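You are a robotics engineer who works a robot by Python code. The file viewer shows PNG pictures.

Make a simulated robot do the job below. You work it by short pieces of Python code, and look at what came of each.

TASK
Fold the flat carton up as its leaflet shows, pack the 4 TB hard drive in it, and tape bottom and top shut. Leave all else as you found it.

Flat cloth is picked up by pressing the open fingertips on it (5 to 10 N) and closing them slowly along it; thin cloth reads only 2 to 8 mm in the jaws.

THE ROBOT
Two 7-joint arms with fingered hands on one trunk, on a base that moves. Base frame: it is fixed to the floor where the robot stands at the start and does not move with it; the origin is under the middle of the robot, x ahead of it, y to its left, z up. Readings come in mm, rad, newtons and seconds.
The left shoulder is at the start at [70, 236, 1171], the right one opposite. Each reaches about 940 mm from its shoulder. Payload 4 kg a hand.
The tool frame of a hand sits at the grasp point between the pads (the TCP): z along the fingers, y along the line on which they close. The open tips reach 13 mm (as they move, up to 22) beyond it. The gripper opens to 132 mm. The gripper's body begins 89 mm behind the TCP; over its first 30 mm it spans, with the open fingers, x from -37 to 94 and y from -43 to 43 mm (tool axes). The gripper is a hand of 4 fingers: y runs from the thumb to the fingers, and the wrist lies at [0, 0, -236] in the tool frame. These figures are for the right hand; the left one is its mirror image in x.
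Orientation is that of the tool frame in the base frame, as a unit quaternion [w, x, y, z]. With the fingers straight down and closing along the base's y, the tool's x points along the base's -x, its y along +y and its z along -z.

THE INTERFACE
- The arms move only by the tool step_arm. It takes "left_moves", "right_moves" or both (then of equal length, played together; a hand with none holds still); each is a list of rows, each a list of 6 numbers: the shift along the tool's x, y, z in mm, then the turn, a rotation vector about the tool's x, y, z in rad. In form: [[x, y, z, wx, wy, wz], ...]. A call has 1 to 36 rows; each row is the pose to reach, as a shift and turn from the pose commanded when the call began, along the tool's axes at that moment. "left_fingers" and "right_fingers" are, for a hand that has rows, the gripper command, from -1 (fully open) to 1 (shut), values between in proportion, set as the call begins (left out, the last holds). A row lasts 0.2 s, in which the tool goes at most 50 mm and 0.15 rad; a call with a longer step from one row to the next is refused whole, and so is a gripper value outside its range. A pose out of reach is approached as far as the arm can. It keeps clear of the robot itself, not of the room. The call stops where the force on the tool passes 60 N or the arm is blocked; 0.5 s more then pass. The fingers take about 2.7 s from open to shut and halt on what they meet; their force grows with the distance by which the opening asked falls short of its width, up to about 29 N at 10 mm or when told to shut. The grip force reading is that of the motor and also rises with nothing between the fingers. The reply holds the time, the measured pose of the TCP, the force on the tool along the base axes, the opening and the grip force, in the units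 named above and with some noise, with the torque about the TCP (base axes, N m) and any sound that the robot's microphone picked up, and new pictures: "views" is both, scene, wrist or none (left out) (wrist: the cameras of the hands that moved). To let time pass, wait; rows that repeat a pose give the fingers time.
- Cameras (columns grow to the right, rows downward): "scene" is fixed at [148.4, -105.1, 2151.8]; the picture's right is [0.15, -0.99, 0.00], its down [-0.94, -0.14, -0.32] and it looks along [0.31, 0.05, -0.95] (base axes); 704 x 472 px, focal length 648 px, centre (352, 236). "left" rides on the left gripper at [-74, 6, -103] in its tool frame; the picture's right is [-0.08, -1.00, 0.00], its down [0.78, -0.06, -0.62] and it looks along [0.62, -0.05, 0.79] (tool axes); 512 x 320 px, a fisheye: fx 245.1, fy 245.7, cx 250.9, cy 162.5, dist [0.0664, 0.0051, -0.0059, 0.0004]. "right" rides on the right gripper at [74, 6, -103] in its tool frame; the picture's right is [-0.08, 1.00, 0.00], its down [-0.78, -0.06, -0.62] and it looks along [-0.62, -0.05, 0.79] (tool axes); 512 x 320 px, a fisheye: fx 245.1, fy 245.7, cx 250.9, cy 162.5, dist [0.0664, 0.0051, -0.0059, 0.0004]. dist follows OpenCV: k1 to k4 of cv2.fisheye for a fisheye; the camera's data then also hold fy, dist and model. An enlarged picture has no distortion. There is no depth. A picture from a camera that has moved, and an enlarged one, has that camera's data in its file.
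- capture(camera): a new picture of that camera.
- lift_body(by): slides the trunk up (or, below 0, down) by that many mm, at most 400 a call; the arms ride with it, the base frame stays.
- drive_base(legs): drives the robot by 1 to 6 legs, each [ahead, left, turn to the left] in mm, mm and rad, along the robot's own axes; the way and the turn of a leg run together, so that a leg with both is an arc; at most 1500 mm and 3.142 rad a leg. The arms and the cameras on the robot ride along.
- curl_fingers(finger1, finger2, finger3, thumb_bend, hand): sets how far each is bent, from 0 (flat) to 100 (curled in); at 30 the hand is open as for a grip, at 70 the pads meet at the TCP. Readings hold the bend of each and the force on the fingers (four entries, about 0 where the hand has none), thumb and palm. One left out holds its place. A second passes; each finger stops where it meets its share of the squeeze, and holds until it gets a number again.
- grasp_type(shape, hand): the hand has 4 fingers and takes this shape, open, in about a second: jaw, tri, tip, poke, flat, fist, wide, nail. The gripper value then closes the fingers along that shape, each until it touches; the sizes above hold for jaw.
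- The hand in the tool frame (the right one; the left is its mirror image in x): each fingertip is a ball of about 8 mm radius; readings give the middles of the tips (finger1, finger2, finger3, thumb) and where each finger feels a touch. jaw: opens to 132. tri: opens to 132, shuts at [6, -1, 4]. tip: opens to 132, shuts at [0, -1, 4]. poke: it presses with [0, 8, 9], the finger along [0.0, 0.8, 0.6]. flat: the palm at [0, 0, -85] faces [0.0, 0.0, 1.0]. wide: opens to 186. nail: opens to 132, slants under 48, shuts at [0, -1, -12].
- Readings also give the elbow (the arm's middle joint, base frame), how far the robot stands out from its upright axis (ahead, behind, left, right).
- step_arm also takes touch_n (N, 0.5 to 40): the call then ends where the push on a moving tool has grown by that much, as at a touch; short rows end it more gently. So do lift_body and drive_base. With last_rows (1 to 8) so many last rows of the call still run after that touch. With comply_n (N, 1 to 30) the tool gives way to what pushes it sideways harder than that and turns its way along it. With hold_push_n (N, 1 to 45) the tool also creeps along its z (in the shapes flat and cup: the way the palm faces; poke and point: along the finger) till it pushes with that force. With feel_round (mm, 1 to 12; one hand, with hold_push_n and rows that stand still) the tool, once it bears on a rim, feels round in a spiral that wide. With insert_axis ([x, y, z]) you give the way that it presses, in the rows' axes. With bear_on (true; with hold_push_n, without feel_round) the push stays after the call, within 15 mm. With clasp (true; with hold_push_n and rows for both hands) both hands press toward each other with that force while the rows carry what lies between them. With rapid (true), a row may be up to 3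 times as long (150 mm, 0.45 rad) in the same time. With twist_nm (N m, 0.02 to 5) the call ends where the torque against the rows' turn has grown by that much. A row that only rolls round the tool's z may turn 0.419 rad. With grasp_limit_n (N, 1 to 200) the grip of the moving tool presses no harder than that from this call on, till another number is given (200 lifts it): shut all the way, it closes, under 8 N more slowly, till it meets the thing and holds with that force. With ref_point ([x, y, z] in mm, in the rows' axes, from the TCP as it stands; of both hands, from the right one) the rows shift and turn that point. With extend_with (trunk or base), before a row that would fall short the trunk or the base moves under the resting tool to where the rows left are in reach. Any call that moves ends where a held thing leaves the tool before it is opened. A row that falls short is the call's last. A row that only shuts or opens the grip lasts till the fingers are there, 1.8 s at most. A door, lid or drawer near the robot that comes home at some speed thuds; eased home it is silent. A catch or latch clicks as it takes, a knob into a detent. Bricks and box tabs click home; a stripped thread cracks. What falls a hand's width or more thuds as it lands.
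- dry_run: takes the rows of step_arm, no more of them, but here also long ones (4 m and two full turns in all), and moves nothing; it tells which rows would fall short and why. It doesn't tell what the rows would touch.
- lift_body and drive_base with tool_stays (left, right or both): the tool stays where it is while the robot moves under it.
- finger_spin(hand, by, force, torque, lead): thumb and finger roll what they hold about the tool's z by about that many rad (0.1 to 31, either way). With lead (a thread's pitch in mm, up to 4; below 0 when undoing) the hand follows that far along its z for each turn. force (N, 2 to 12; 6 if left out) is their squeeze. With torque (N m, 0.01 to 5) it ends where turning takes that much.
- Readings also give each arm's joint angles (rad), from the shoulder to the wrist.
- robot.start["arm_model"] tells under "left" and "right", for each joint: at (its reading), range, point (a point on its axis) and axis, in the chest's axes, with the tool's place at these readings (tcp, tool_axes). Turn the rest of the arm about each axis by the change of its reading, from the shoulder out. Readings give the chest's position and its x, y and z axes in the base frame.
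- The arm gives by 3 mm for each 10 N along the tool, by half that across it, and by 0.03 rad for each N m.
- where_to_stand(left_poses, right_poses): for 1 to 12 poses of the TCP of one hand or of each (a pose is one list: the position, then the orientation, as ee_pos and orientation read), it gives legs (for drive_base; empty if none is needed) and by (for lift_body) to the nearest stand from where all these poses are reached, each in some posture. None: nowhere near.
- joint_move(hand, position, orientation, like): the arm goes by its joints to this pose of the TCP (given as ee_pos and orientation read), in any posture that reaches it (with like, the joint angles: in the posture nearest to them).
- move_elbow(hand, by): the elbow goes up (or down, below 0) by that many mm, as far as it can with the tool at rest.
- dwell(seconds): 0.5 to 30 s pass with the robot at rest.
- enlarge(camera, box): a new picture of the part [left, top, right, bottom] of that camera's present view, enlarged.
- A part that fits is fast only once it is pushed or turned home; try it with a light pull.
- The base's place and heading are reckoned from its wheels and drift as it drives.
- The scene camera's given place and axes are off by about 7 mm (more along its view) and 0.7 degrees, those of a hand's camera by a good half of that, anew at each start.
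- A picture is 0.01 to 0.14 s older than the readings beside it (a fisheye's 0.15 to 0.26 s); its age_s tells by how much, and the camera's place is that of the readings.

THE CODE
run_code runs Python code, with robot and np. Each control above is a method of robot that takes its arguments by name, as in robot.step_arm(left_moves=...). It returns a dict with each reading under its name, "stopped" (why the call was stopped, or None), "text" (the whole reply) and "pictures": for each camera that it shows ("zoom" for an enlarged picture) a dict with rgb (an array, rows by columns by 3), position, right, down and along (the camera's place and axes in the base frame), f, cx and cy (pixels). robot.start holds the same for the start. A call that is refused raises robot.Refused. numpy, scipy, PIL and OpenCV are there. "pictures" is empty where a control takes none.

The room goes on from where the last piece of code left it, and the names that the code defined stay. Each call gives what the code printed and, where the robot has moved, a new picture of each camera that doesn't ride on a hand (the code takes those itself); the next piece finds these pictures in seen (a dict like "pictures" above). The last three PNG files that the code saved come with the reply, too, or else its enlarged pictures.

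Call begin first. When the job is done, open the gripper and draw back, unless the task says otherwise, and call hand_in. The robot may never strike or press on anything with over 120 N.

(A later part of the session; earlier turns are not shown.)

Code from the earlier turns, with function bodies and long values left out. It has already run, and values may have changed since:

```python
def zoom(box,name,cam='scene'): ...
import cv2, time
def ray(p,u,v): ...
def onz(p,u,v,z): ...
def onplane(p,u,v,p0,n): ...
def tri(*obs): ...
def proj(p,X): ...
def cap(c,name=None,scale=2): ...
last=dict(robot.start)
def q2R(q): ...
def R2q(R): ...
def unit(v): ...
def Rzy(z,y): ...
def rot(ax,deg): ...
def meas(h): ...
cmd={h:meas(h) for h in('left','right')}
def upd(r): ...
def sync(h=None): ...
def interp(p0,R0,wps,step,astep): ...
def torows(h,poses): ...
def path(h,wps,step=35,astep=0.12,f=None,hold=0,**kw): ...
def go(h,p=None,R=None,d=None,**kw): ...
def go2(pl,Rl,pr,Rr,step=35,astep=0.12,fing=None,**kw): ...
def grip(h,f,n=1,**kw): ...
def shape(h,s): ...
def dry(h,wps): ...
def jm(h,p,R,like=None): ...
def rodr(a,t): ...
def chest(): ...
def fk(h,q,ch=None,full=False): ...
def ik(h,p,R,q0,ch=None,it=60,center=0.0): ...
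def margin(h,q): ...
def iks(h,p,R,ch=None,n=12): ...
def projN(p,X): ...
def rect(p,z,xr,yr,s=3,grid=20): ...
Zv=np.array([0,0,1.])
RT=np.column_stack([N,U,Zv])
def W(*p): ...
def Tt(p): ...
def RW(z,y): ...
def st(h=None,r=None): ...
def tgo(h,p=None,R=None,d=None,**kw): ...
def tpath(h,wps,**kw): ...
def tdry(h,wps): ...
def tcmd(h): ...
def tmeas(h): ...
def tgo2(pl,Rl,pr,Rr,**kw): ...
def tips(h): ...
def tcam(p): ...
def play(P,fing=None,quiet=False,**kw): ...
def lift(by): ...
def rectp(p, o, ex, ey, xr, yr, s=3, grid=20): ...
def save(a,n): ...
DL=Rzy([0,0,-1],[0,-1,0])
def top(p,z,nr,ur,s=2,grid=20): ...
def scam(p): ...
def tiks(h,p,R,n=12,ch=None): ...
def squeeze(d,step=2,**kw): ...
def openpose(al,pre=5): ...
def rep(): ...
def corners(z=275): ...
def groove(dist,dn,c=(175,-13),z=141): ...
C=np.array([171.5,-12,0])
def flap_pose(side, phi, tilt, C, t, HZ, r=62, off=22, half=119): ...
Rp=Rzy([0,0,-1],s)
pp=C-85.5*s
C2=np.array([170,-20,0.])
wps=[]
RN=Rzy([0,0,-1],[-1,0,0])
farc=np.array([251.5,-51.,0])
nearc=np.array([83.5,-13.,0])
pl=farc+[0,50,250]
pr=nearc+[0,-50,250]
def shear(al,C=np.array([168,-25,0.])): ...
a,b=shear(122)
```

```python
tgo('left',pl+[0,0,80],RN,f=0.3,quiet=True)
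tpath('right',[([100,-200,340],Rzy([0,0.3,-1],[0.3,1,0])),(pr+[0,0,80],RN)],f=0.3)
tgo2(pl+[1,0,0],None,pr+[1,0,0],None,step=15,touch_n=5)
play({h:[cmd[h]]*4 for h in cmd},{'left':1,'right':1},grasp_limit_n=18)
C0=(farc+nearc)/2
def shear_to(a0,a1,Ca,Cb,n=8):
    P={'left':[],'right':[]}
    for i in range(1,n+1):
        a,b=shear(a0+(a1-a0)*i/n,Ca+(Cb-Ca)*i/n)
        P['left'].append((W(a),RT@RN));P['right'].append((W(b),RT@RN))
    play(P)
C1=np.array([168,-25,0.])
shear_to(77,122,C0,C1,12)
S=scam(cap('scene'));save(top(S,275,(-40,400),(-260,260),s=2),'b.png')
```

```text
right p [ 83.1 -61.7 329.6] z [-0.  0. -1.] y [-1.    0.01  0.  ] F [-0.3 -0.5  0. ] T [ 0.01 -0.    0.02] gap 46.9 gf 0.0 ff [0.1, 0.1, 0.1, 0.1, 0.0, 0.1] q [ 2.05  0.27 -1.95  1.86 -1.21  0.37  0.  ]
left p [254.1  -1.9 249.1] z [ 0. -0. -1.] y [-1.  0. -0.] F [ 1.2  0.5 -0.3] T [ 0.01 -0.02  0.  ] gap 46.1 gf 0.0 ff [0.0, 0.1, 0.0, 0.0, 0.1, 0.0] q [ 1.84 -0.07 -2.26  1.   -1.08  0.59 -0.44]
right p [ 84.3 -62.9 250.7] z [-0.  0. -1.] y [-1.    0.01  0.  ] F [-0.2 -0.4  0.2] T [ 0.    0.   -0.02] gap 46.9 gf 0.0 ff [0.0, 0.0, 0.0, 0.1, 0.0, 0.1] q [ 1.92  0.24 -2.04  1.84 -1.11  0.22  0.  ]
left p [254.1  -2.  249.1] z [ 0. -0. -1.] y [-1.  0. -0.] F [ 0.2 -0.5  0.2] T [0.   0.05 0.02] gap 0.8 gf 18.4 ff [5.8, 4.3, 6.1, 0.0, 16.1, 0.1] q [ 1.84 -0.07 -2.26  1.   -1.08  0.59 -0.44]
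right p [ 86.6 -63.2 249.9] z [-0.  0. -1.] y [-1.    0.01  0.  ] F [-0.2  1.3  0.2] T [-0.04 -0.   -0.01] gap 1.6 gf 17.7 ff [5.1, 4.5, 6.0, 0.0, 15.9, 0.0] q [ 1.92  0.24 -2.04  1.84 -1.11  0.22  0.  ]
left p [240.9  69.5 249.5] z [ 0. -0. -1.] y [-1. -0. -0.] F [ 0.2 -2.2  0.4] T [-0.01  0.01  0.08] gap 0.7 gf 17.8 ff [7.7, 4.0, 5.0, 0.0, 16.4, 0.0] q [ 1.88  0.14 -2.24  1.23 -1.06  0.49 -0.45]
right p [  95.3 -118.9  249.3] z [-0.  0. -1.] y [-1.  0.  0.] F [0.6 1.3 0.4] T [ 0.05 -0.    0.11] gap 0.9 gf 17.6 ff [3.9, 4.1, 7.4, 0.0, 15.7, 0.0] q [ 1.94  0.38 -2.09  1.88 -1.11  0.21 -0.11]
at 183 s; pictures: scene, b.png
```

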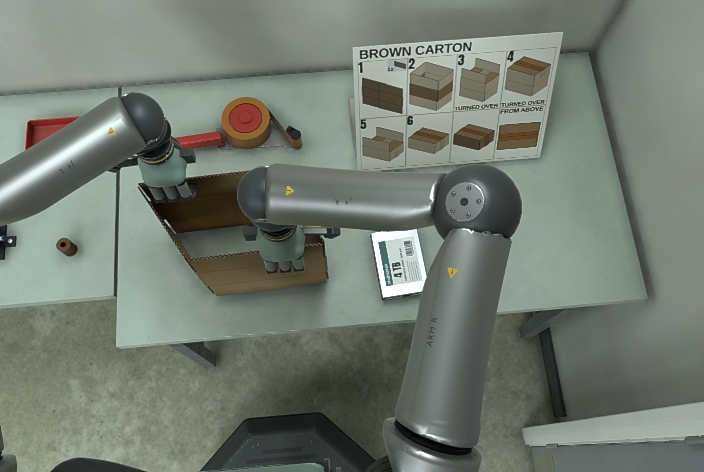

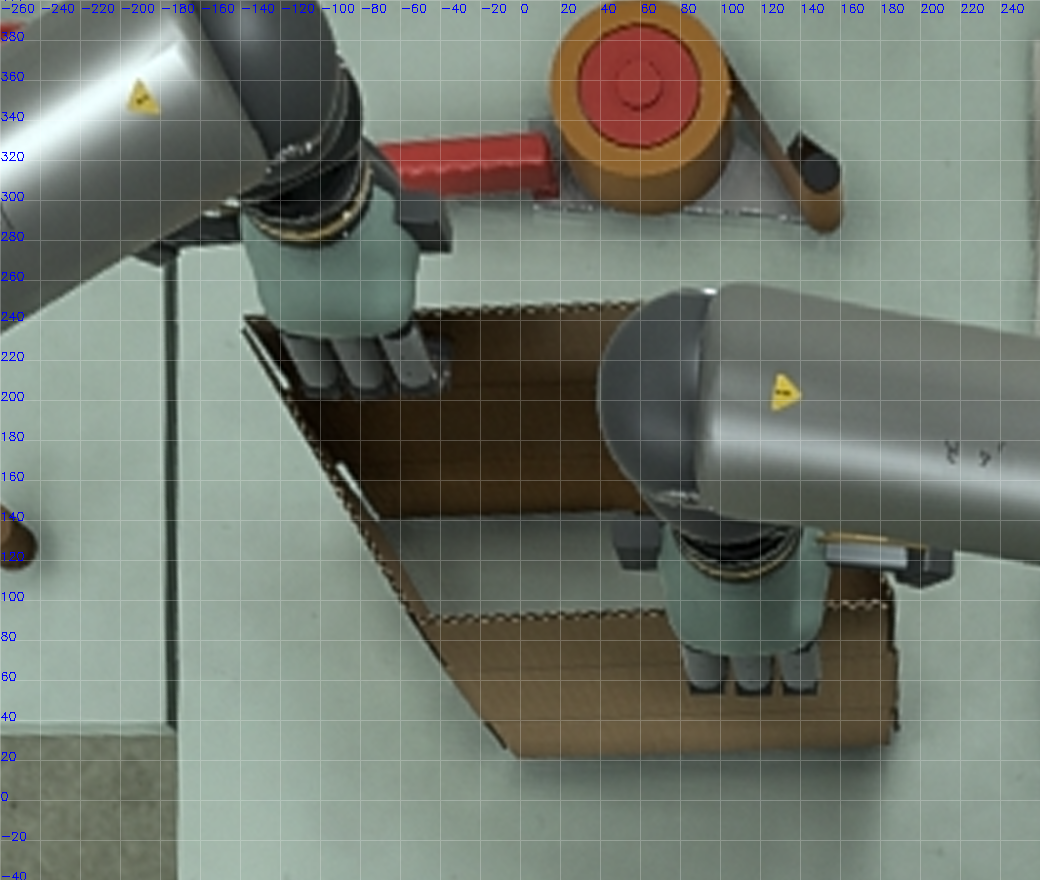

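```python
shear_to(122,126,C1,C1,2)
shear_to(126,90,C1,C1,10)
play({h:[cmd[h]]*3 for h in cmd},{'left':0.4,'right':0.4},quiet=True)
tgo2(tcmd('left')[0]+[0,0,70],None,tcmd('right')[0]+[0,0,70],None,step=20,quiet=True)
tgo2([168,200,330],Rzy([0,-0.3,-1],[0,-1,0]),[168,-250,330],Rzy([0,0.3,-1],[0,1,0]),fing={'left':1,'right':1},grasp_limit_n=8)
S=corners(275)
```

```text
left p [237.7  73.7 248.9] z [ 0. -0. -1.] y [-1. -0. -0.] F [-0.7 -2.   0.1] T [0.02 0.03 0.13] gap 0.7 gf 18.0 ff [8.0, 3.9, 4.8, 0.0, 16.7, 0.0] q [ 1.89  0.15 -2.24  1.25 -1.06  0.48 -0.45]
right p [  99.5 -125.1  249.3] z [-0.  0. -1.] y [-1.  0.  0.] F [-0.9  2.2 -0.3] T [0.05 0.07 0.12] gap 0.3 gf 17.9 ff [3.7, 4.2, 7.9, 0.0, 15.9, 0.0] q [ 1.94  0.39 -2.09  1.87 -1.11  0.21 -0.12]
left p [253.5  24.3 250.5] z [ 0. -0. -1.] y [-1.  0. -0.] F [0.7 0.2 0. ] T [-0.02  0.03  0.04] gap 0.2 gf 18.3 ff [6.8, 3.4, 5.8, 0.1, 16.7, 0.0] q [ 1.84 -0.   -2.25  1.06 -1.08  0.56 -0.46]
right p [ 82.2 -73.9 248.5] z [-0.  0. -1.] y [-1.    0.01  0.  ] F [-1.2  0.1  0.9] T [0.02 0.03 0.06] gap 0.4 gf 17.7 ff [4.9, 4.3, 7.1, 0.0, 15.5, 0.0] q [ 1.92  0.27 -2.05  1.86 -1.11  0.21 -0.01]
left p [168.8 200.5 329.9] z [-0.   -0.29 -0.96] y [-0.   -0.96  0.29] F [-0.6 -0.4 -0.4] T [ 0.05 -0.01  0.  ] gap 0.0 gf 8.0 ff [0.0, 0.0, 0.0, 0.0, 0.0, 0.0] q [ 1.92  0.83 -1.91  1.66 -1.24  0.42  0.88]
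right p [ 166.9 -250.1  332. ] z [ 0.    0.28 -0.96] y [0.01 0.96 0.28] F [ 0.4 -0.3  0. ] T [-0.01  0.01  0.02] gap 0.0 gf 8.4 ff [0.0, 0.0, 0.0, 0.1, 0.0, 0.1] q [ 1.92  0.83 -1.91  1.68 -1.24  0.41  0.89]
at 193 s; pictures: scene, a.png
```

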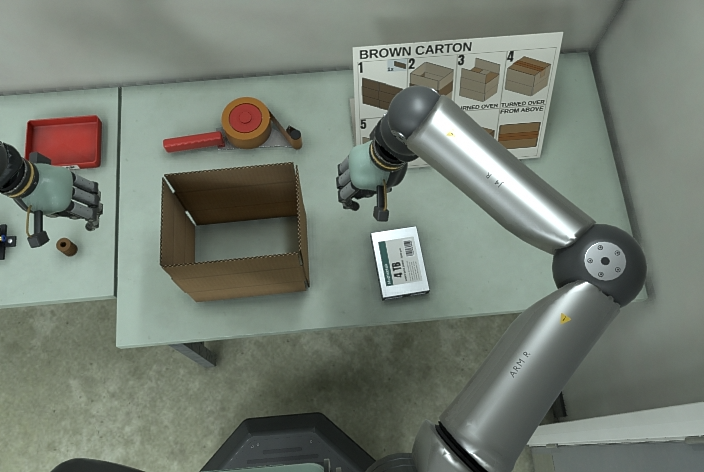

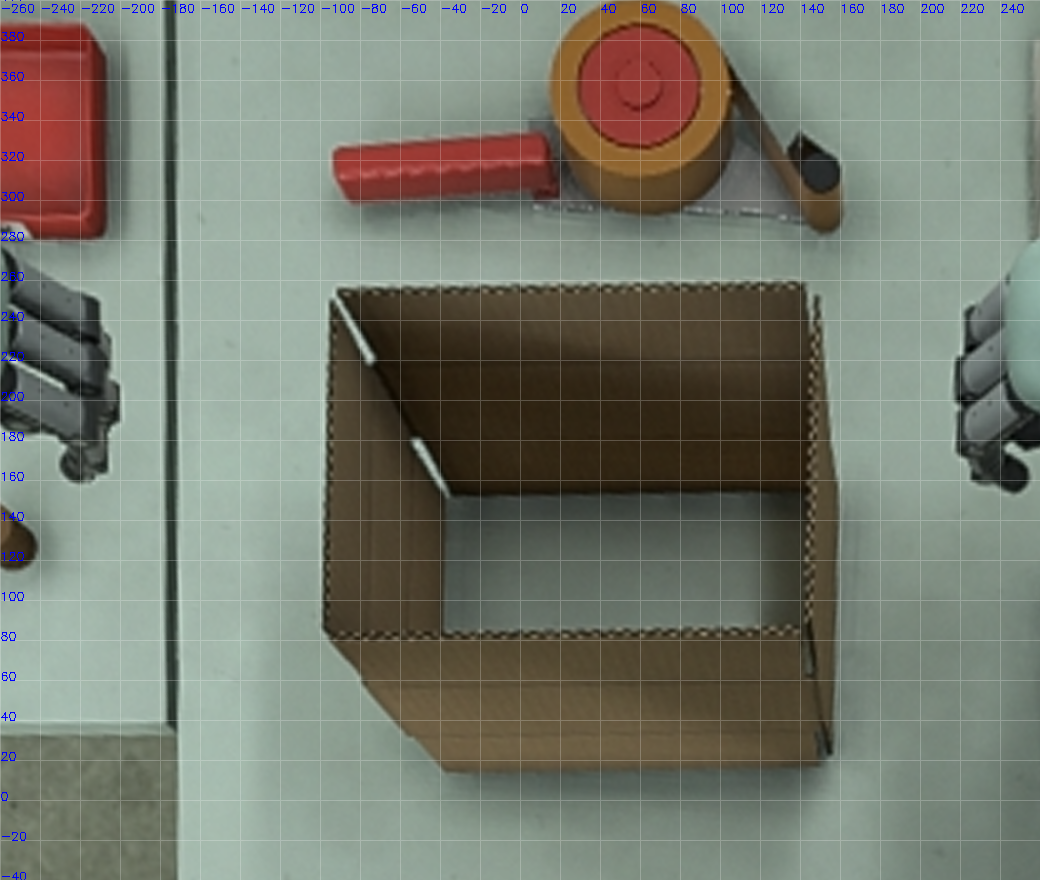

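```python
C=np.array([170,-25.5,0]);t=unit([-0.01,1,0])
def tiltf(phi): return np.interp(phi,[-20,20,100,125],[28,28,12,8])
def flaps(phis,C,t,HZ,r=62,**kw):
    P={'left':[],'right':[]}
    for phi in phis:
        for h,side in(('right',-1),('left',1)):
            p,R=flap_pose(side,phi,tiltf(phi),C,t,HZ,r=r,half=121,off=20);P[h].append((W(p),RT@R))
    return play(P,**kw)
(pl,Rl_),(pr,Rr_)=[flap_pose(sd,-15,28,C,t,188,half=121,off=20) for sd in(1,-1)]
tgo2(pl,Rl_,pr,Rr_,step=20)
flaps(np.arange(-10,51,5),C,t,188)
Lc=tcam(cap('left','b.png'));Rc=tcam(cap('right','c.png'))
```

```text
left p [188.5 129.9 245.7] z [ 0.01 -0.48 -0.88] y [ 0.01 -0.88  0.48] F [ 0.1 -0.3  0.9] T [ 0.    0.02 -0.03] gap 0.0 gf 8.5 ff [0.0, 0.0, 0.1, 0.0, 0.1, 0.0] q [ 1.68  0.77 -1.9   1.59 -0.92  0.39  0.92]
right p [ 190.7 -179.5  247.3] z [-0.    0.47 -0.88] y [-0.    0.88  0.47] F [ 1.3  0.2 -0.1] T [-0.03  0.03  0.02] gap 0.0 gf 8.4 ff [0.0, 0.0, 0.0, 0.0, 0.1, 0.1] q [ 1.68  0.76 -1.9   1.56 -0.94  0.4   0.89]
left p [189.6  61.8 237.6] z [ 0.01 -0.38 -0.92] y [ 0.01 -0.92  0.38] F [0.7 5.  1.6] T [ 0.05 -0.   -0.05] gap 0.0 gf 8.1 ff [0.0, 0.0, 0.0, 0.0, 0.0, 0.1] q [ 1.67  0.58 -1.87  1.56 -0.98  0.28  1.06]
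right p [ 191.3 -115.6  238.4] z [-0.    0.38 -0.93] y [-0.    0.93  0.38] F [ 0.2 -5.   1.7] T [-0.03  0.03 -0.03] gap 0.0 gf 8.0 ff [0.0, 0.0, 0.0, 0.0, 0.1, 0.1] q [ 1.67  0.58 -1.87  1.54 -1.    0.3   1.02]
at 201 s; pictures: scene, b.png, c.png
```

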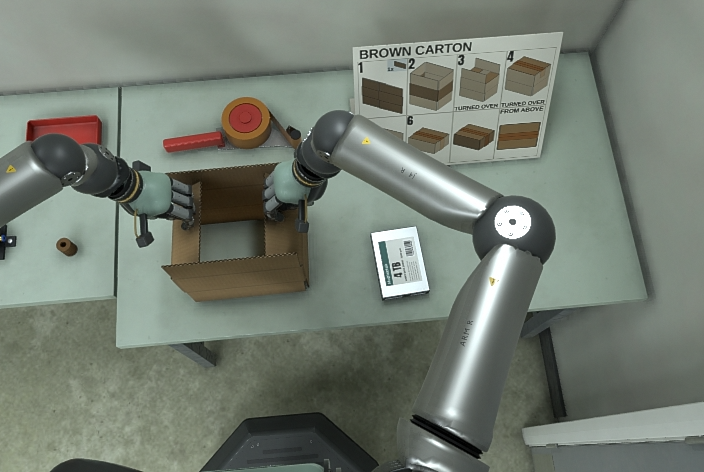

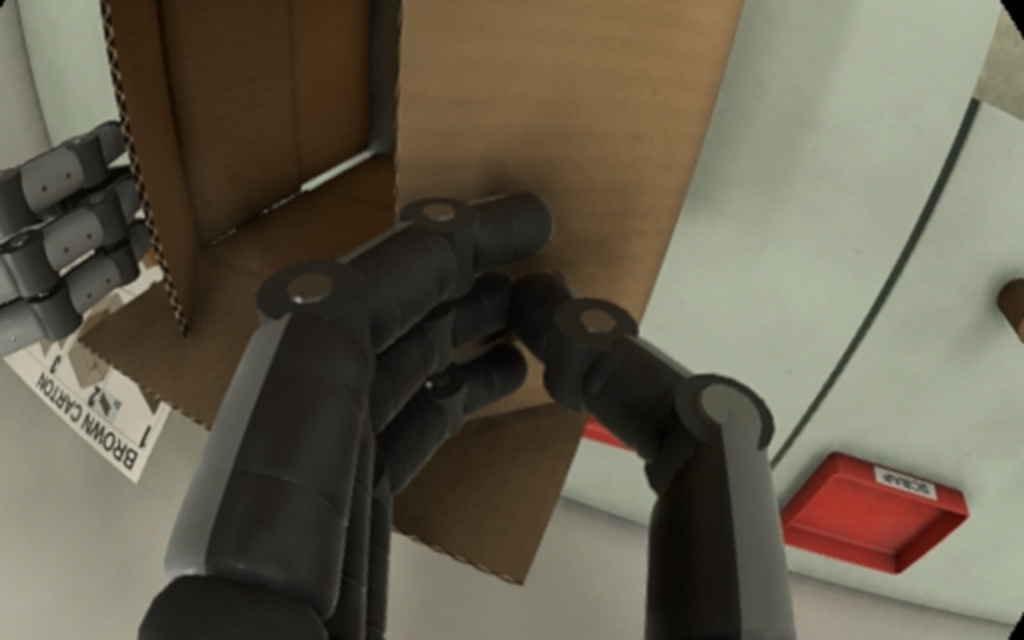

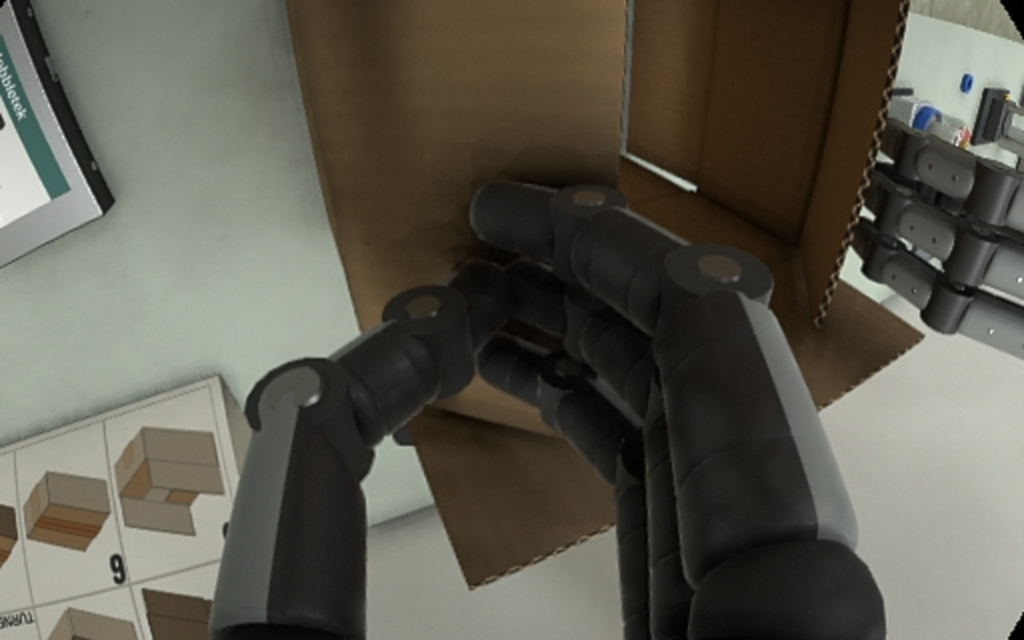

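```python
flaps(np.arange(55,91,5),C,t,188)
flaps(np.arange(95,117,4.2),C,t,188)
Lc=tcam(cap('left','b.png'))
flaps(np.arange(110,59,-7),C,t,188)
tgo2(tcmd('left')[0]+[0,60,90],None,tcmd('right')[0]+[0,-60,90],None,step=25,quiet=True)
Lc=tcam(cap('left','c.png'))
zoom([140,140,340,320],'a.png')
```

```text
left p [189.   40.1 201.3] z [ 0.   -0.25 -0.97] y [ 0.01 -0.97  0.25] F [0.7 1.4 2.8] T [0.06 0.02 0.03] gap 0.0 gf 8.2 ff [0.1, 0.0, 0.1, 0.0, 0.0, 0.0] q [ 1.64  0.41 -1.91  1.47 -1.04  0.21  1.11]
right p [192.  -92.4 202.8] z [-0.    0.25 -0.97] y [-0.01  0.97  0.25] F [ 0.1 -1.9  3.9] T [-0.05 -0.03  0.  ] gap 0.0 gf 8.3 ff [0.0, 0.1, 0.0, 0.1, 0.0, 0.0] q [ 1.66  0.41 -1.93  1.46 -1.03  0.23  1.08]
left p [190.2  42.6 175.2] z [ 0.01 -0.18 -0.98] y [ 0.01 -0.98  0.18] F [-0.7 -0.8  3.9] T [0.03 0.02 0.03] gap 0.0 gf 8.0 ff [0.0, 0.0, 0.1, 0.0, 0.1, 0.0] q [ 1.62  0.35 -1.94  1.42 -1.06  0.17  1.11]
right p [191.9 -93.4 175.2] z [ 0.    0.17 -0.99] y [-0.01  0.99  0.17] F [2.1 0.1 3. ] T [ 0.01  0.01 -0.02] gap 0.0 gf 8.7 ff [0.0, 0.0, 0.0, 0.0, 0.1, 0.0] q [ 1.63  0.35 -1.97  1.41 -1.05  0.19  1.09]
left p [189.6  54.  229.1] z [ 0.01 -0.34 -0.94] y [ 0.01 -0.94  0.34] F [-0.4  0.7  0. ] T [ 0.03 -0.01  0.02] gap 0.0 gf 8.6 ff [0.0, 0.0, 0.0, 0.0, 0.0, 0.0] q [ 1.64  0.53 -1.86  1.53 -1.01  0.24  1.06]
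right p [ 191.1 -107.9  229.9] z [ 0.    0.34 -0.94] y [-0.01  0.94  0.34] F [ 0.2 -0.6  0.6] T [-0.01 -0.02  0.04] gap 0.0 gf 7.8 ff [0.0, 0.0, 0.0, 0.1, 0.2, 0.1] q [ 1.66  0.53 -1.88  1.53 -1.01  0.26  1.04]
at 208 s; pictures: scene, b.png, c.png, a.png
```

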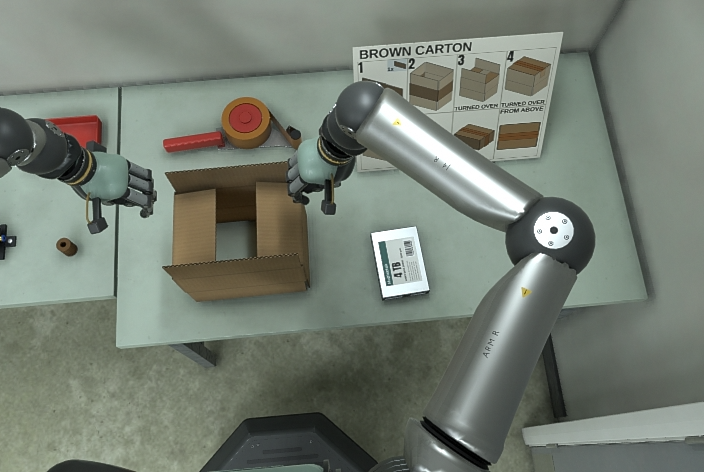

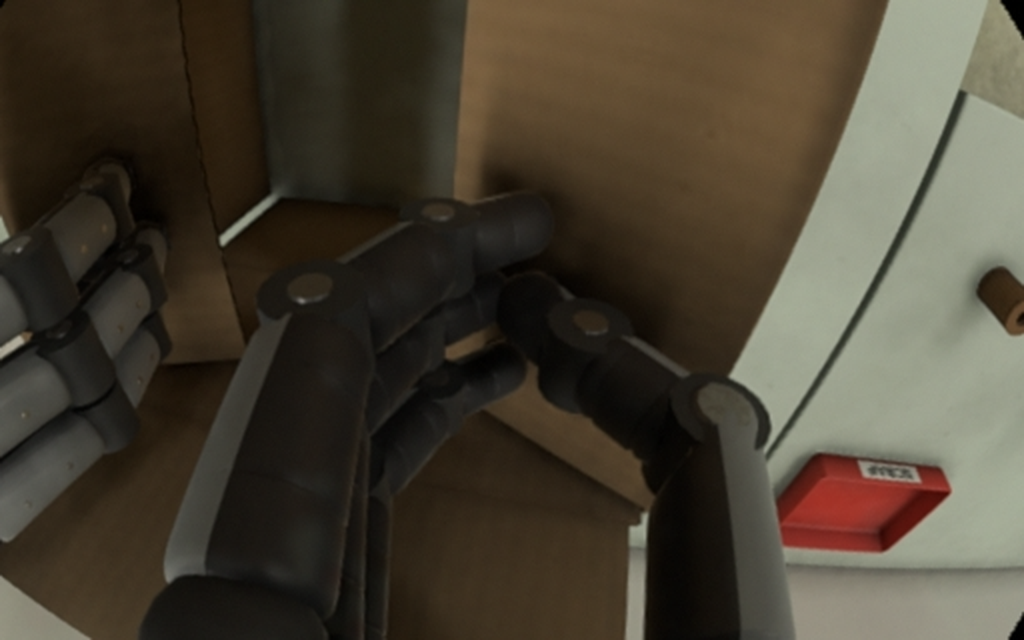

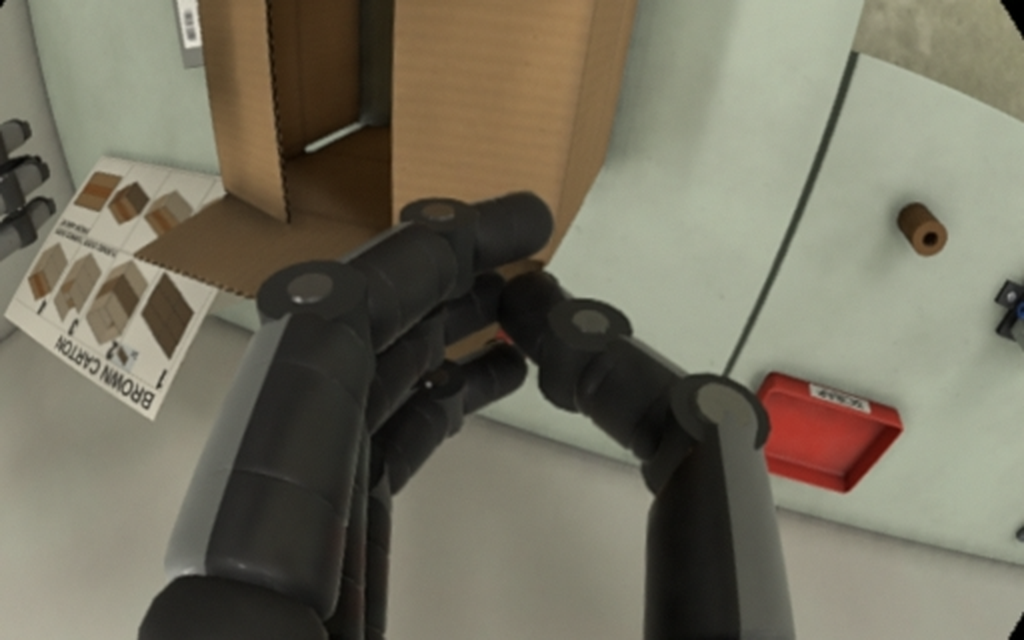

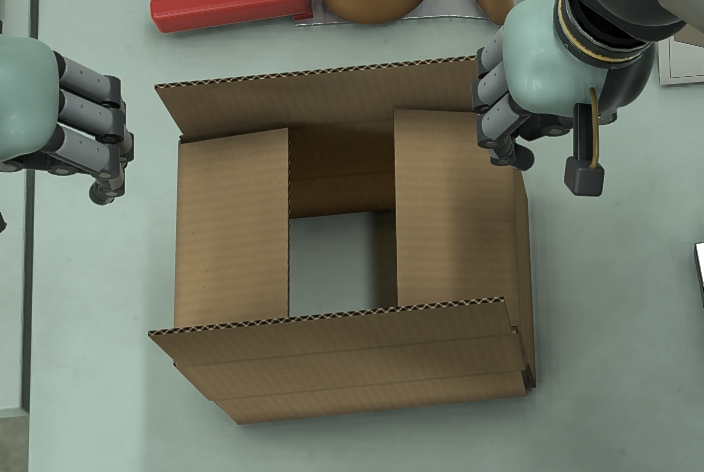

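```python
Rc=tcam(cap('right'))
a=rectp(Lc,[252,0,0],[0,-1,0],[0,0,1],(-120,180),(120,300),s=3)
b=rectp(Rc,[252,0,0],[0,-1,0],[0,0,1],(-120,180),(120,300),s=3)
save(np.vstack([a,b]),'a.png')
```

```text
at 208 s; pictures: a.png
```

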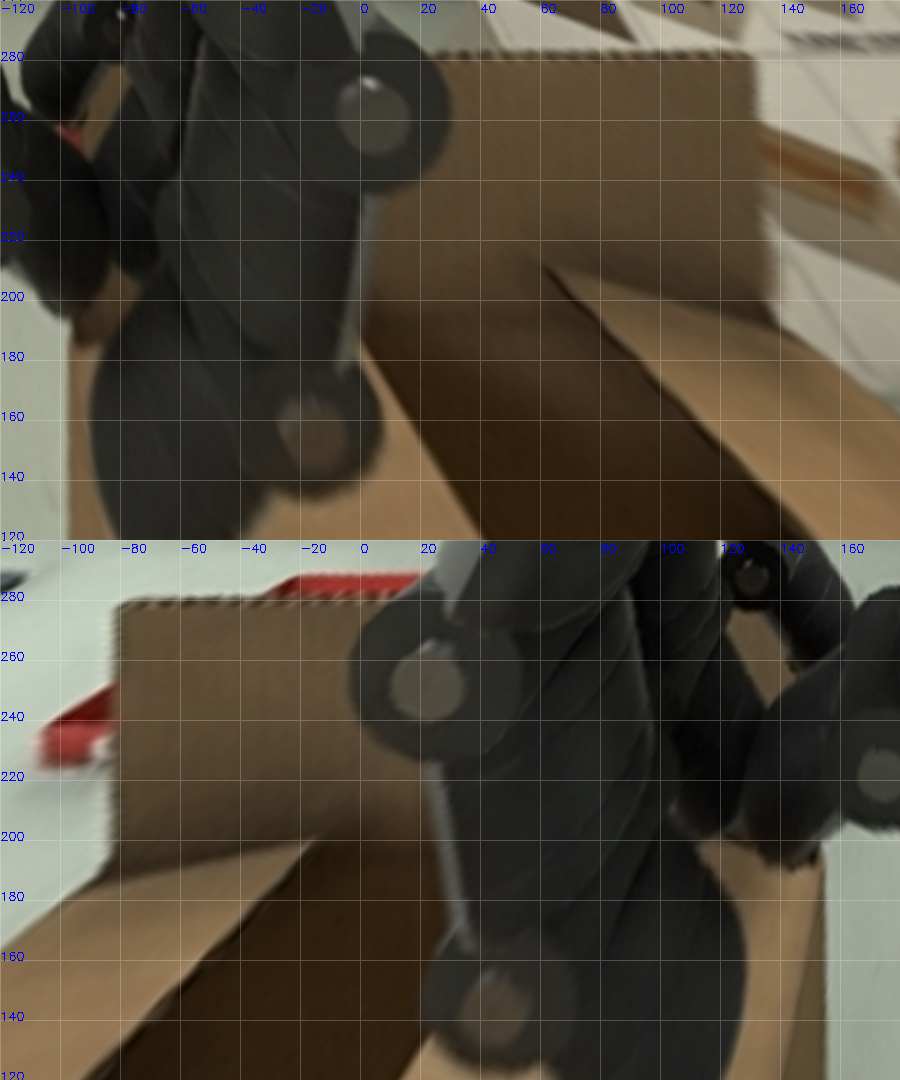

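```python
(pl,Rl_),(pr,Rr_)=[flap_pose(sd,68,tiltf(68),C,t,188,half=121,off=20) for sd in(1,-1)]
tgo2(pl,Rl_,pr,Rr_,step=20,quiet=True)
flaps(np.arange(75,126,5),C,t,188,r=66)
flaps(np.arange(118,69,-8),C,t,188,r=66,quiet=True)
tgo2(tcmd('left')[0]+[-10,60,100],None,tcmd('right')[0]+[-10,-60,100],None,step=25,quiet=True)
Lc=tcam(cap('left'));Rc=tcam(cap('right'))
a=rectp(Lc,[252,0,0],[0,-1,0],[0,0,1],(-120,180),(120,300),s=3)
b=rectp(Rc,[252,0,0],[0,-1,0],[0,0,1],(-120,180),(120,300),s=3)
save(np.vstack([a,b]),'a.png')
```

```text
left p [190.3  42.5 161.6] z [ 0.01 -0.14 -0.99] y [ 0.   -0.99  0.14] F [-0.6 -1.9  5.3] T [ 0.05 -0.    0.01] gap 0.0 gf 8.3 ff [0.0, 0.0, 0.0, 0.1, 0.1, 0.1] q [ 1.55  0.32 -1.93  1.35 -1.07  0.12  1.07]
right p [192.  -94.7 164. ] z [ 0.    0.14 -0.99] y [-0.01  0.99  0.14] F [-0.7  2.   4. ] T [-0.01  0.    0.03] gap 0.0 gf 8.5 ff [0.1, 0.1, 0.0, 0.0, 0.0, 0.1] q [ 1.57  0.32 -1.96  1.35 -1.06  0.14  1.05]
at 215 s; pictures: scene, a.png
```

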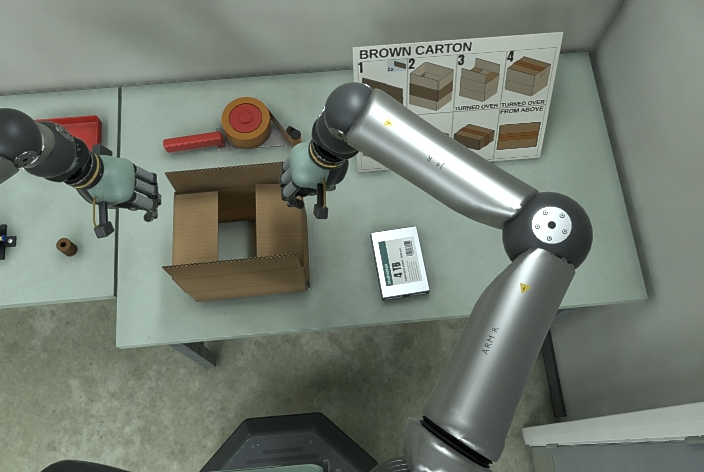

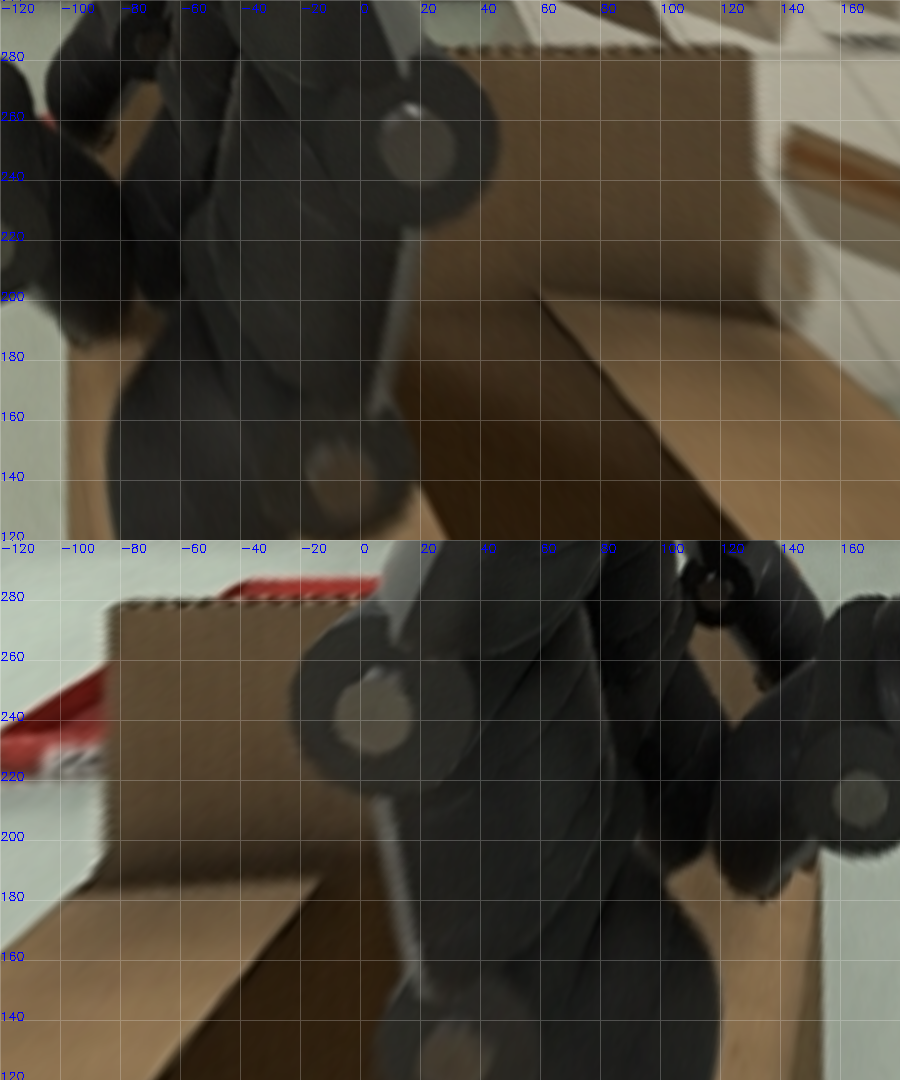

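```python
GR=np.array([-205.,-24.,0.])  # roller centre in the right tool frame
def gunpose(roller,th,t,GR_=None):
    th=np.radians(th);a=np.cos(th)*t+np.sin(th)*Zv;b=-np.sin(th)*t+np.cos(th)*Zv
    R=np.column_stack([a,b,np.cross(a,b)])
    return np.array(roller,float)-R@(GR if GR_ is None else GR_),R
def track(h,poses,ch,n=5):
    best=(-1,None)
    p,R=poses[0]
    sols=iks(h,W(p),RT@R,ch=ch,n=n)
    for m,q,e in sols[:3]:
        mm=m;qs=[q]
        for p,R in poses[1:]:
            q,e,a=ik(h,W(p),RT@R,q,ch,center=0.3,it=30)
            if e>4 or a>0.03: mm=-1;break
            mm=min(mm,margin(h,q));qs.append(q)
        if mm>best[0]:best=(round(mm,2),np.array(qs).round(2))
    return best
def strokes(C,t,HZ):
    K=[(-134,HZ-45,97),(-134,HZ+12,97),(-60,HZ+12,90),(40,HZ+12,80),(134,HZ+12,70),(134,HZ-30,60),(134,HZ-70,45)]
    return [gunpose(C+t*d+Zv*z,th,t) for d,z,th in K]
t0=time.time()
for beta in(0,20,35):
  tt=np.array([-np.cos(np.radians(beta)),np.sin(np.radians(beta)),0]);ss=np.cross(tt,Zv)
  Cc=np.array([175,-25,0.])
  for cn in(-470,-390):
    for cz in(372,572):
        ch=(W(cn,-22,cz),RT)
        m=track('right',strokes(Cc,tt,190),ch)[0]
        Rh=Rzy(-Zv-0.3*tt,-ss);R2=Rzy(-Zv*0.6-0.8*ss,-ss)
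        m1=track('left',[(Cc+75*tt+Zv*205,Rh)],ch)[0];m2=track('left',[(Cc+20*tt+55*ss+Zv*205,R2)],ch)[0]
        print(beta,cn,cz,m,m1,m2)
print(time.time()-t0)
```

```text
0 -470 372 -1 0.2 0.52
0 -470 572 -1 0.22 0.63
0 -390 372 -1 0.22 0.55
0 -390 572 -1 0.32 0.67
20 -470 372 0.03 0.24 0.5
20 -470 572 0.23 0.28 0.41
20 -390 372 -1 0.27 0.46
20 -390 572 0.1 0.27 0.62
35 -470 372 0.1 0.25 0.23
35 -470 572 0.29 0.39 -1
35 -390 372 -1 0.25 0.38
35 -390 572 0.09 0.35 0.32
3.2485063076019287
at 215 s; pictures: none, as the robot has not moved
```

```python
def two(C,ang,z,stag=35,half=86.2,skew=0):
    Rr=rot([0,0,1],ang)
    return (C+Rr@np.array([half,stag+skew,z]),Rr@RN),(C+Rr@np.array([-half,-stag-skew,z]),Rr@RN)
C=np.array([170,-25.5,0]);C1=np.array([180,-25,0.])
(a,Ra),(b,Rb)=two(C,0.7,252)
tgo2(a+[0,0,75],Ra,b+[0,0,75],Rb,fing={'left':0.35,'right':0.35})
P={'left':[(W(a),RT@Ra)],'right':[(W(b),RT@Rb)]}
for i in range(1,15):
    (a1,Ra1),(b1,Rb1)=two(C+(C1-C)*i/14,0.7+64.3*i/14,252,skew=4*min(1,i/3))
    P['left'].append((W(a1),RT@Ra1));P['right'].append((W(b1),RT@Rb1))
r=robot.dry_run(left_moves=torows('left',P['left']),right_moves=torows('right',P['right']));print(r['text'])
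```

```text
left p [255.   10.  327.7] z [-0.   -0.01 -1.  ] y [-1.   -0.01  0.  ] F [ 0.4 -0.4  0. ] T [ 0.01 -0.01  0.02] gap 42.1 gf 0.1 ff [0.0, 0.0, 0.1, 0.0, 0.1, 0.0] q [ 1.94 -0.04 -2.24  1.03 -1.14  0.66 -0.47]
right p [ 85.6 -61.8 326.6] z [ 0. -0. -1.] y [-1. -0. -0.] F [ 0.2  0.  -0.1] T [0.02 0.03 0.02] gap 42.3 gf 0.1 ff [0.0, 0.0, 0.0, 0.1, 0.0, 0.0] q [ 2.    0.27 -1.94  1.85 -1.21  0.31 -0.01]
every row is in reach
left fingertips at the last pose, as now bent (base frame): [[479.0, 227.0, 1044.0], [501.0, 222.0, 1045.0], [524.0, 218.0, 1045.0], [513.0, 281.0, 1045.0]]
right fingertips at the last pose, as now bent (base frame): [[567.0, 35.0, 1046.0], [544.0, 39.0, 1045.0], [522.0, 44.0, 1045.0], [556.0, 98.0, 1048.0]]
at 219 s; pictures: scene
```

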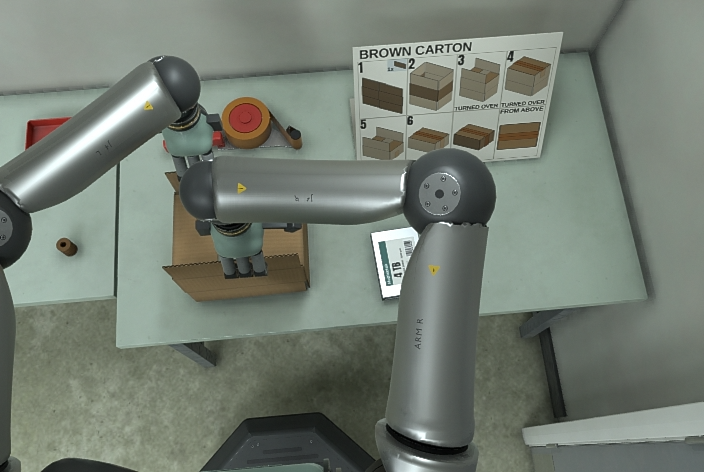

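```python
tgo2(a,Ra,b,Rb,step=15,touch_n=5,quiet=True)
play({h:[cmd[h]]*4 for h in cmd},{'left':1,'right':1},grasp_limit_n=18)
play({h:P[h][1:] for h in P})
play({h:[cmd[h]]*3 for h in cmd},{'left':0.4,'right':0.4},quiet=True)
tgo2(tcmd('left')[0]+[0,0,75],None,tcmd('right')[0]+[0,0,75],None,step=20,quiet=True)
tgo2([130,220,340],Rzy([0,-0.3,-1],[0,-1,0]),[130,-290,340],Rzy([0,0.3,-1],[0,1,0]) if False else tcmd('right')[1])
S=corners(277)
```

```text
left p [254.6   7.9 252.1] z [-0.   -0.01 -1.  ] y [-1.   -0.01  0.  ] F [ 0.8 -0.2 -0.2] T [-0.03  0.02  0.01] gap 2.4 gf 18.0 ff [4.8, 4.8, 4.4, 0.0, 14.7, 0.0] q [ 1.8  -0.05 -2.26  1.   -1.06  0.56 -0.44]
right p [ 83.5 -60.3 251.3] z [ 0. -0. -1.] y [-1. -0. -0.] F [-0.8 -0.1  0.5] T [-0.02  0.04  0.04] gap 0.3 gf 17.6 ff [4.8, 5.2, 5.7, 0.0, 14.7, 0.0] q [ 1.86  0.24 -2.03  1.82 -1.13  0.18 -0.02]
left p [182.6  68.3 251.5] z [ 0.01 -0.01 -1.  ] y [-0.42 -0.91  0.01] F [ 0.6  0.2 -0.3] T [-0.02  0.01  0.  ] gap 2.6 gf 17.8 ff [4.8, 4.8, 4.6, 0.0, 15.0, 0.0] q [ 1.78  0.3  -1.98  1.48 -1.23  0.22  0.75]
right p [ 178.6 -119.4  253.1] z [ 0. -0. -1.] y [-0.43 -0.9  -0.  ] F [-0.1 -0.7 -0.2] T [-0.06  0.01  0.09] gap 0.3 gf 18.2 ff [4.6, 5.0, 6.4, 0.1, 15.2, 0.1] q [ 1.92  0.24 -2.22  1.54 -1.01  0.35 -1.41]
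  ! right err 4.0 0.006
left p [129.1 220.5 339.2] z [ 0.   -0.29 -0.96] y [-0.   -0.96  0.29] F [ 0.1 -1.3  0. ] T [ 0.03 -0.03  0.02] gap 40.3 gf 0.2 ff [0.0, 0.2, 0.0, 0.0, 0.1, 0.0] q [ 1.98  0.95 -1.97  1.84 -1.2   0.39  0.93]
right p [ 126.6 -289.   341.9] z [ 0. -0. -1.] y [-0.43 -0.9  -0.  ] F [-0.7 -0.2  0.9] T [-0.01 -0.02  0.01] gap 40.5 gf 0.0 ff [0.0, 0.0, 0.1, 0.0, 0.1, 0.0] q [ 2.19  0.72 -2.26  1.86 -1.2   0.36 -1.65]
at 235 s; pictures: scene, a.png
```

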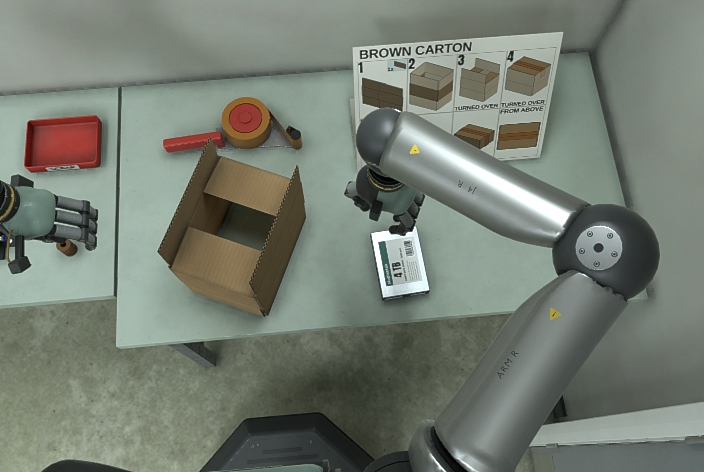

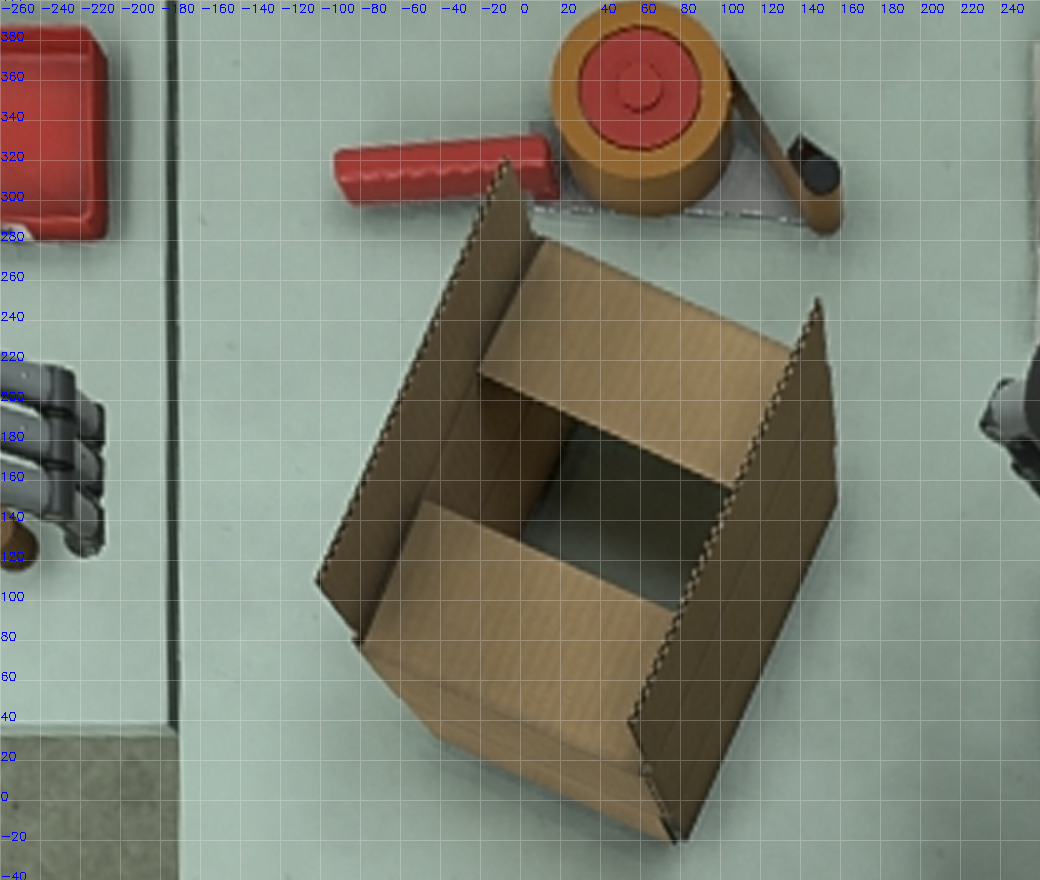

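```python
C=np.array([180,-23.5,0]);t=unit([-212,95,0]);ss=np.cross(t,Zv)
RS=Rzy(-Zv,-ss)
shape('left','wide')
tgo('left',C+20*t+[0,0,305],RS)
print(tips('left'))
Lc=tcam(cap('left','b.png'))
tgo('left',C+20*t+[0,0,258],RS,step=5,touch_n=3)
print(tips('left'))
Lc=tcam(cap('left','c.png'))
```

```text
! left err 5.6 0.007
left p [163.  -20.4 303. ] z [ 0. -0. -1.] y [-0.4  -0.91 -0.  ] F [-0.4  0.5 -0.2] T [ 0.02 -0.    0.  ] gap 184.9 gf 0.1 ff [0.1, 0.0, 0.1, 0.0, 0.0, 0.0] q [ 1.89  0.11 -1.98  1.46 -1.23  0.35  0.93]
[[ 101.  -102.6  315.2]
 [ 122.  -113.7  316.2]
 [ 141.5 -123.6  316.5]
 [ 204.    73.6  318.7]]
left p [162.4 -16.3 256.3] z [ 0.01 -0.   -1.  ] y [-0.41 -0.91 -0.  ] F [ 1.3 -0.   0.1] T [-0.01  0.01 -0.02] gap 184.9 gf 0.0 ff [0.0, 0.0, 0.0, 0.0, 0.0, 0.1] q [ 1.82  0.1  -2.03  1.45 -1.17  0.28  0.93]
[[  99.6  -98.1  268.2]
 [ 120.6 -109.3  269.2]
 [ 140.  -119.4  269.6]
 [ 204.1   77.3  272.3]]
at 241 s; pictures: scene, b.png, c.png
```

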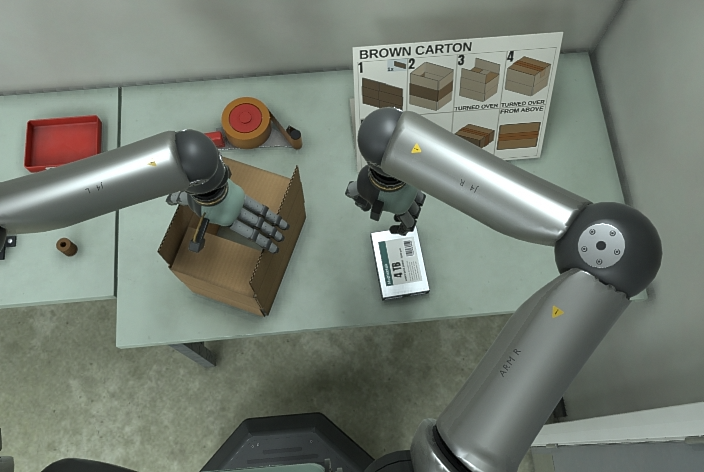

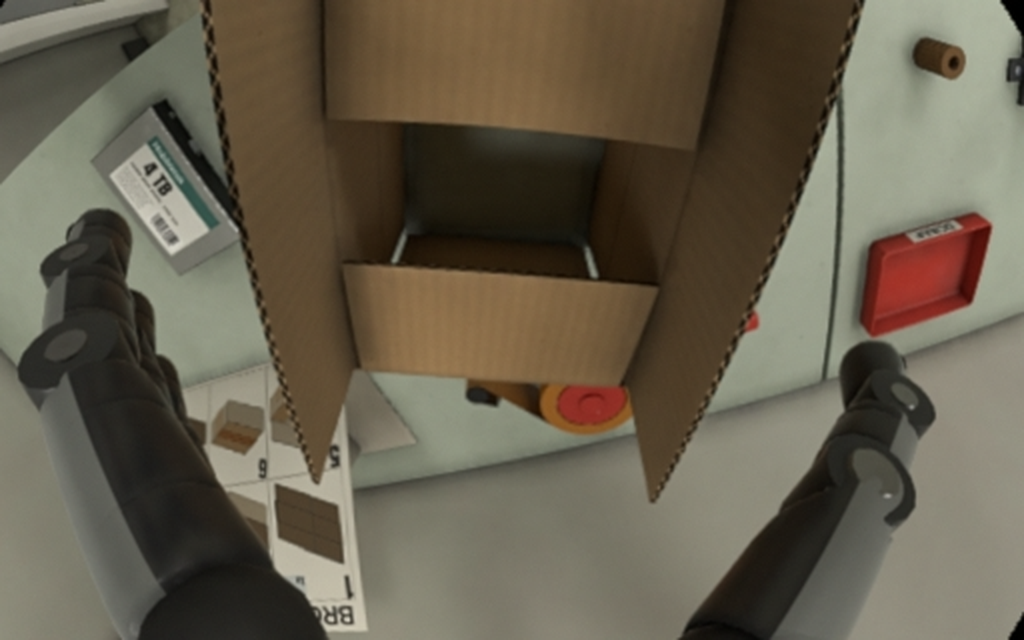

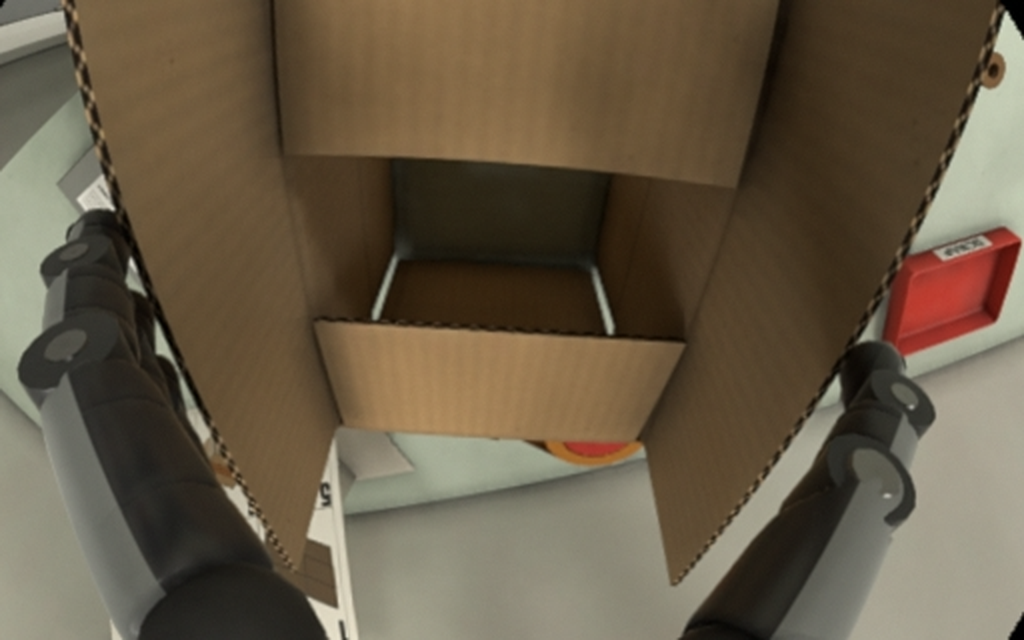

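```python
def lf(gap,z,pos,wide=True,**kw):
    f=1-2*gap/(186 if wide else 132)
    tgo('left',pos+[0,0,z],RS,f=float(f),step=4,hold=2,grasp_limit_n=200,quiet=True,**kw)
    T_=tips('left')
    print('gap',last['left_finger_gap'],'ss',((T_-C)@ss).round(0),'z',T_[:,2],'F',(RT.T@last['left_force']).round(1),last['left_finger forces'])
pos=C+20*t
lf(168,256,pos);lf(150,257,pos);lf(130,256,pos);lf(110,252,pos)
Lc=tcam(cap('left','c.png'))
```

```text
gap 172.6 ss [-95. -92. -92.  91.] z [263.8 263.  263.8 263. ] F [-0.1 -0.1  3.1] [0.0, 1.4, 0.4, 0.1, 2.5, 0.0]
gap 124.4 ss [-71. -69. -69.  66.] z [253.  253.5 253.2 254. ] F [ 0.3 -0.1  7.4] [1.4, 2.3, 1.5, 0.1, 4.7, 0.0]
gap 129.8 ss [-74. -74. -74.  74.] z [253.1 252.7 253.6 254. ] F [ 0.1 -0.4  6.6] [1.2, 1.4, 1.1, 0.0, 3.6, 0.0]
  ! left err 4.4 0.008
gap 122.1 ss [-66. -65. -66.  64.] z [248.9 248.6 248.  250. ] F [-0.5 -0.6  9.6] [6.9, 7.4, 6.4, 0.0, 20.4, 0.0]
at 246 s; pictures: scene, c.png
```

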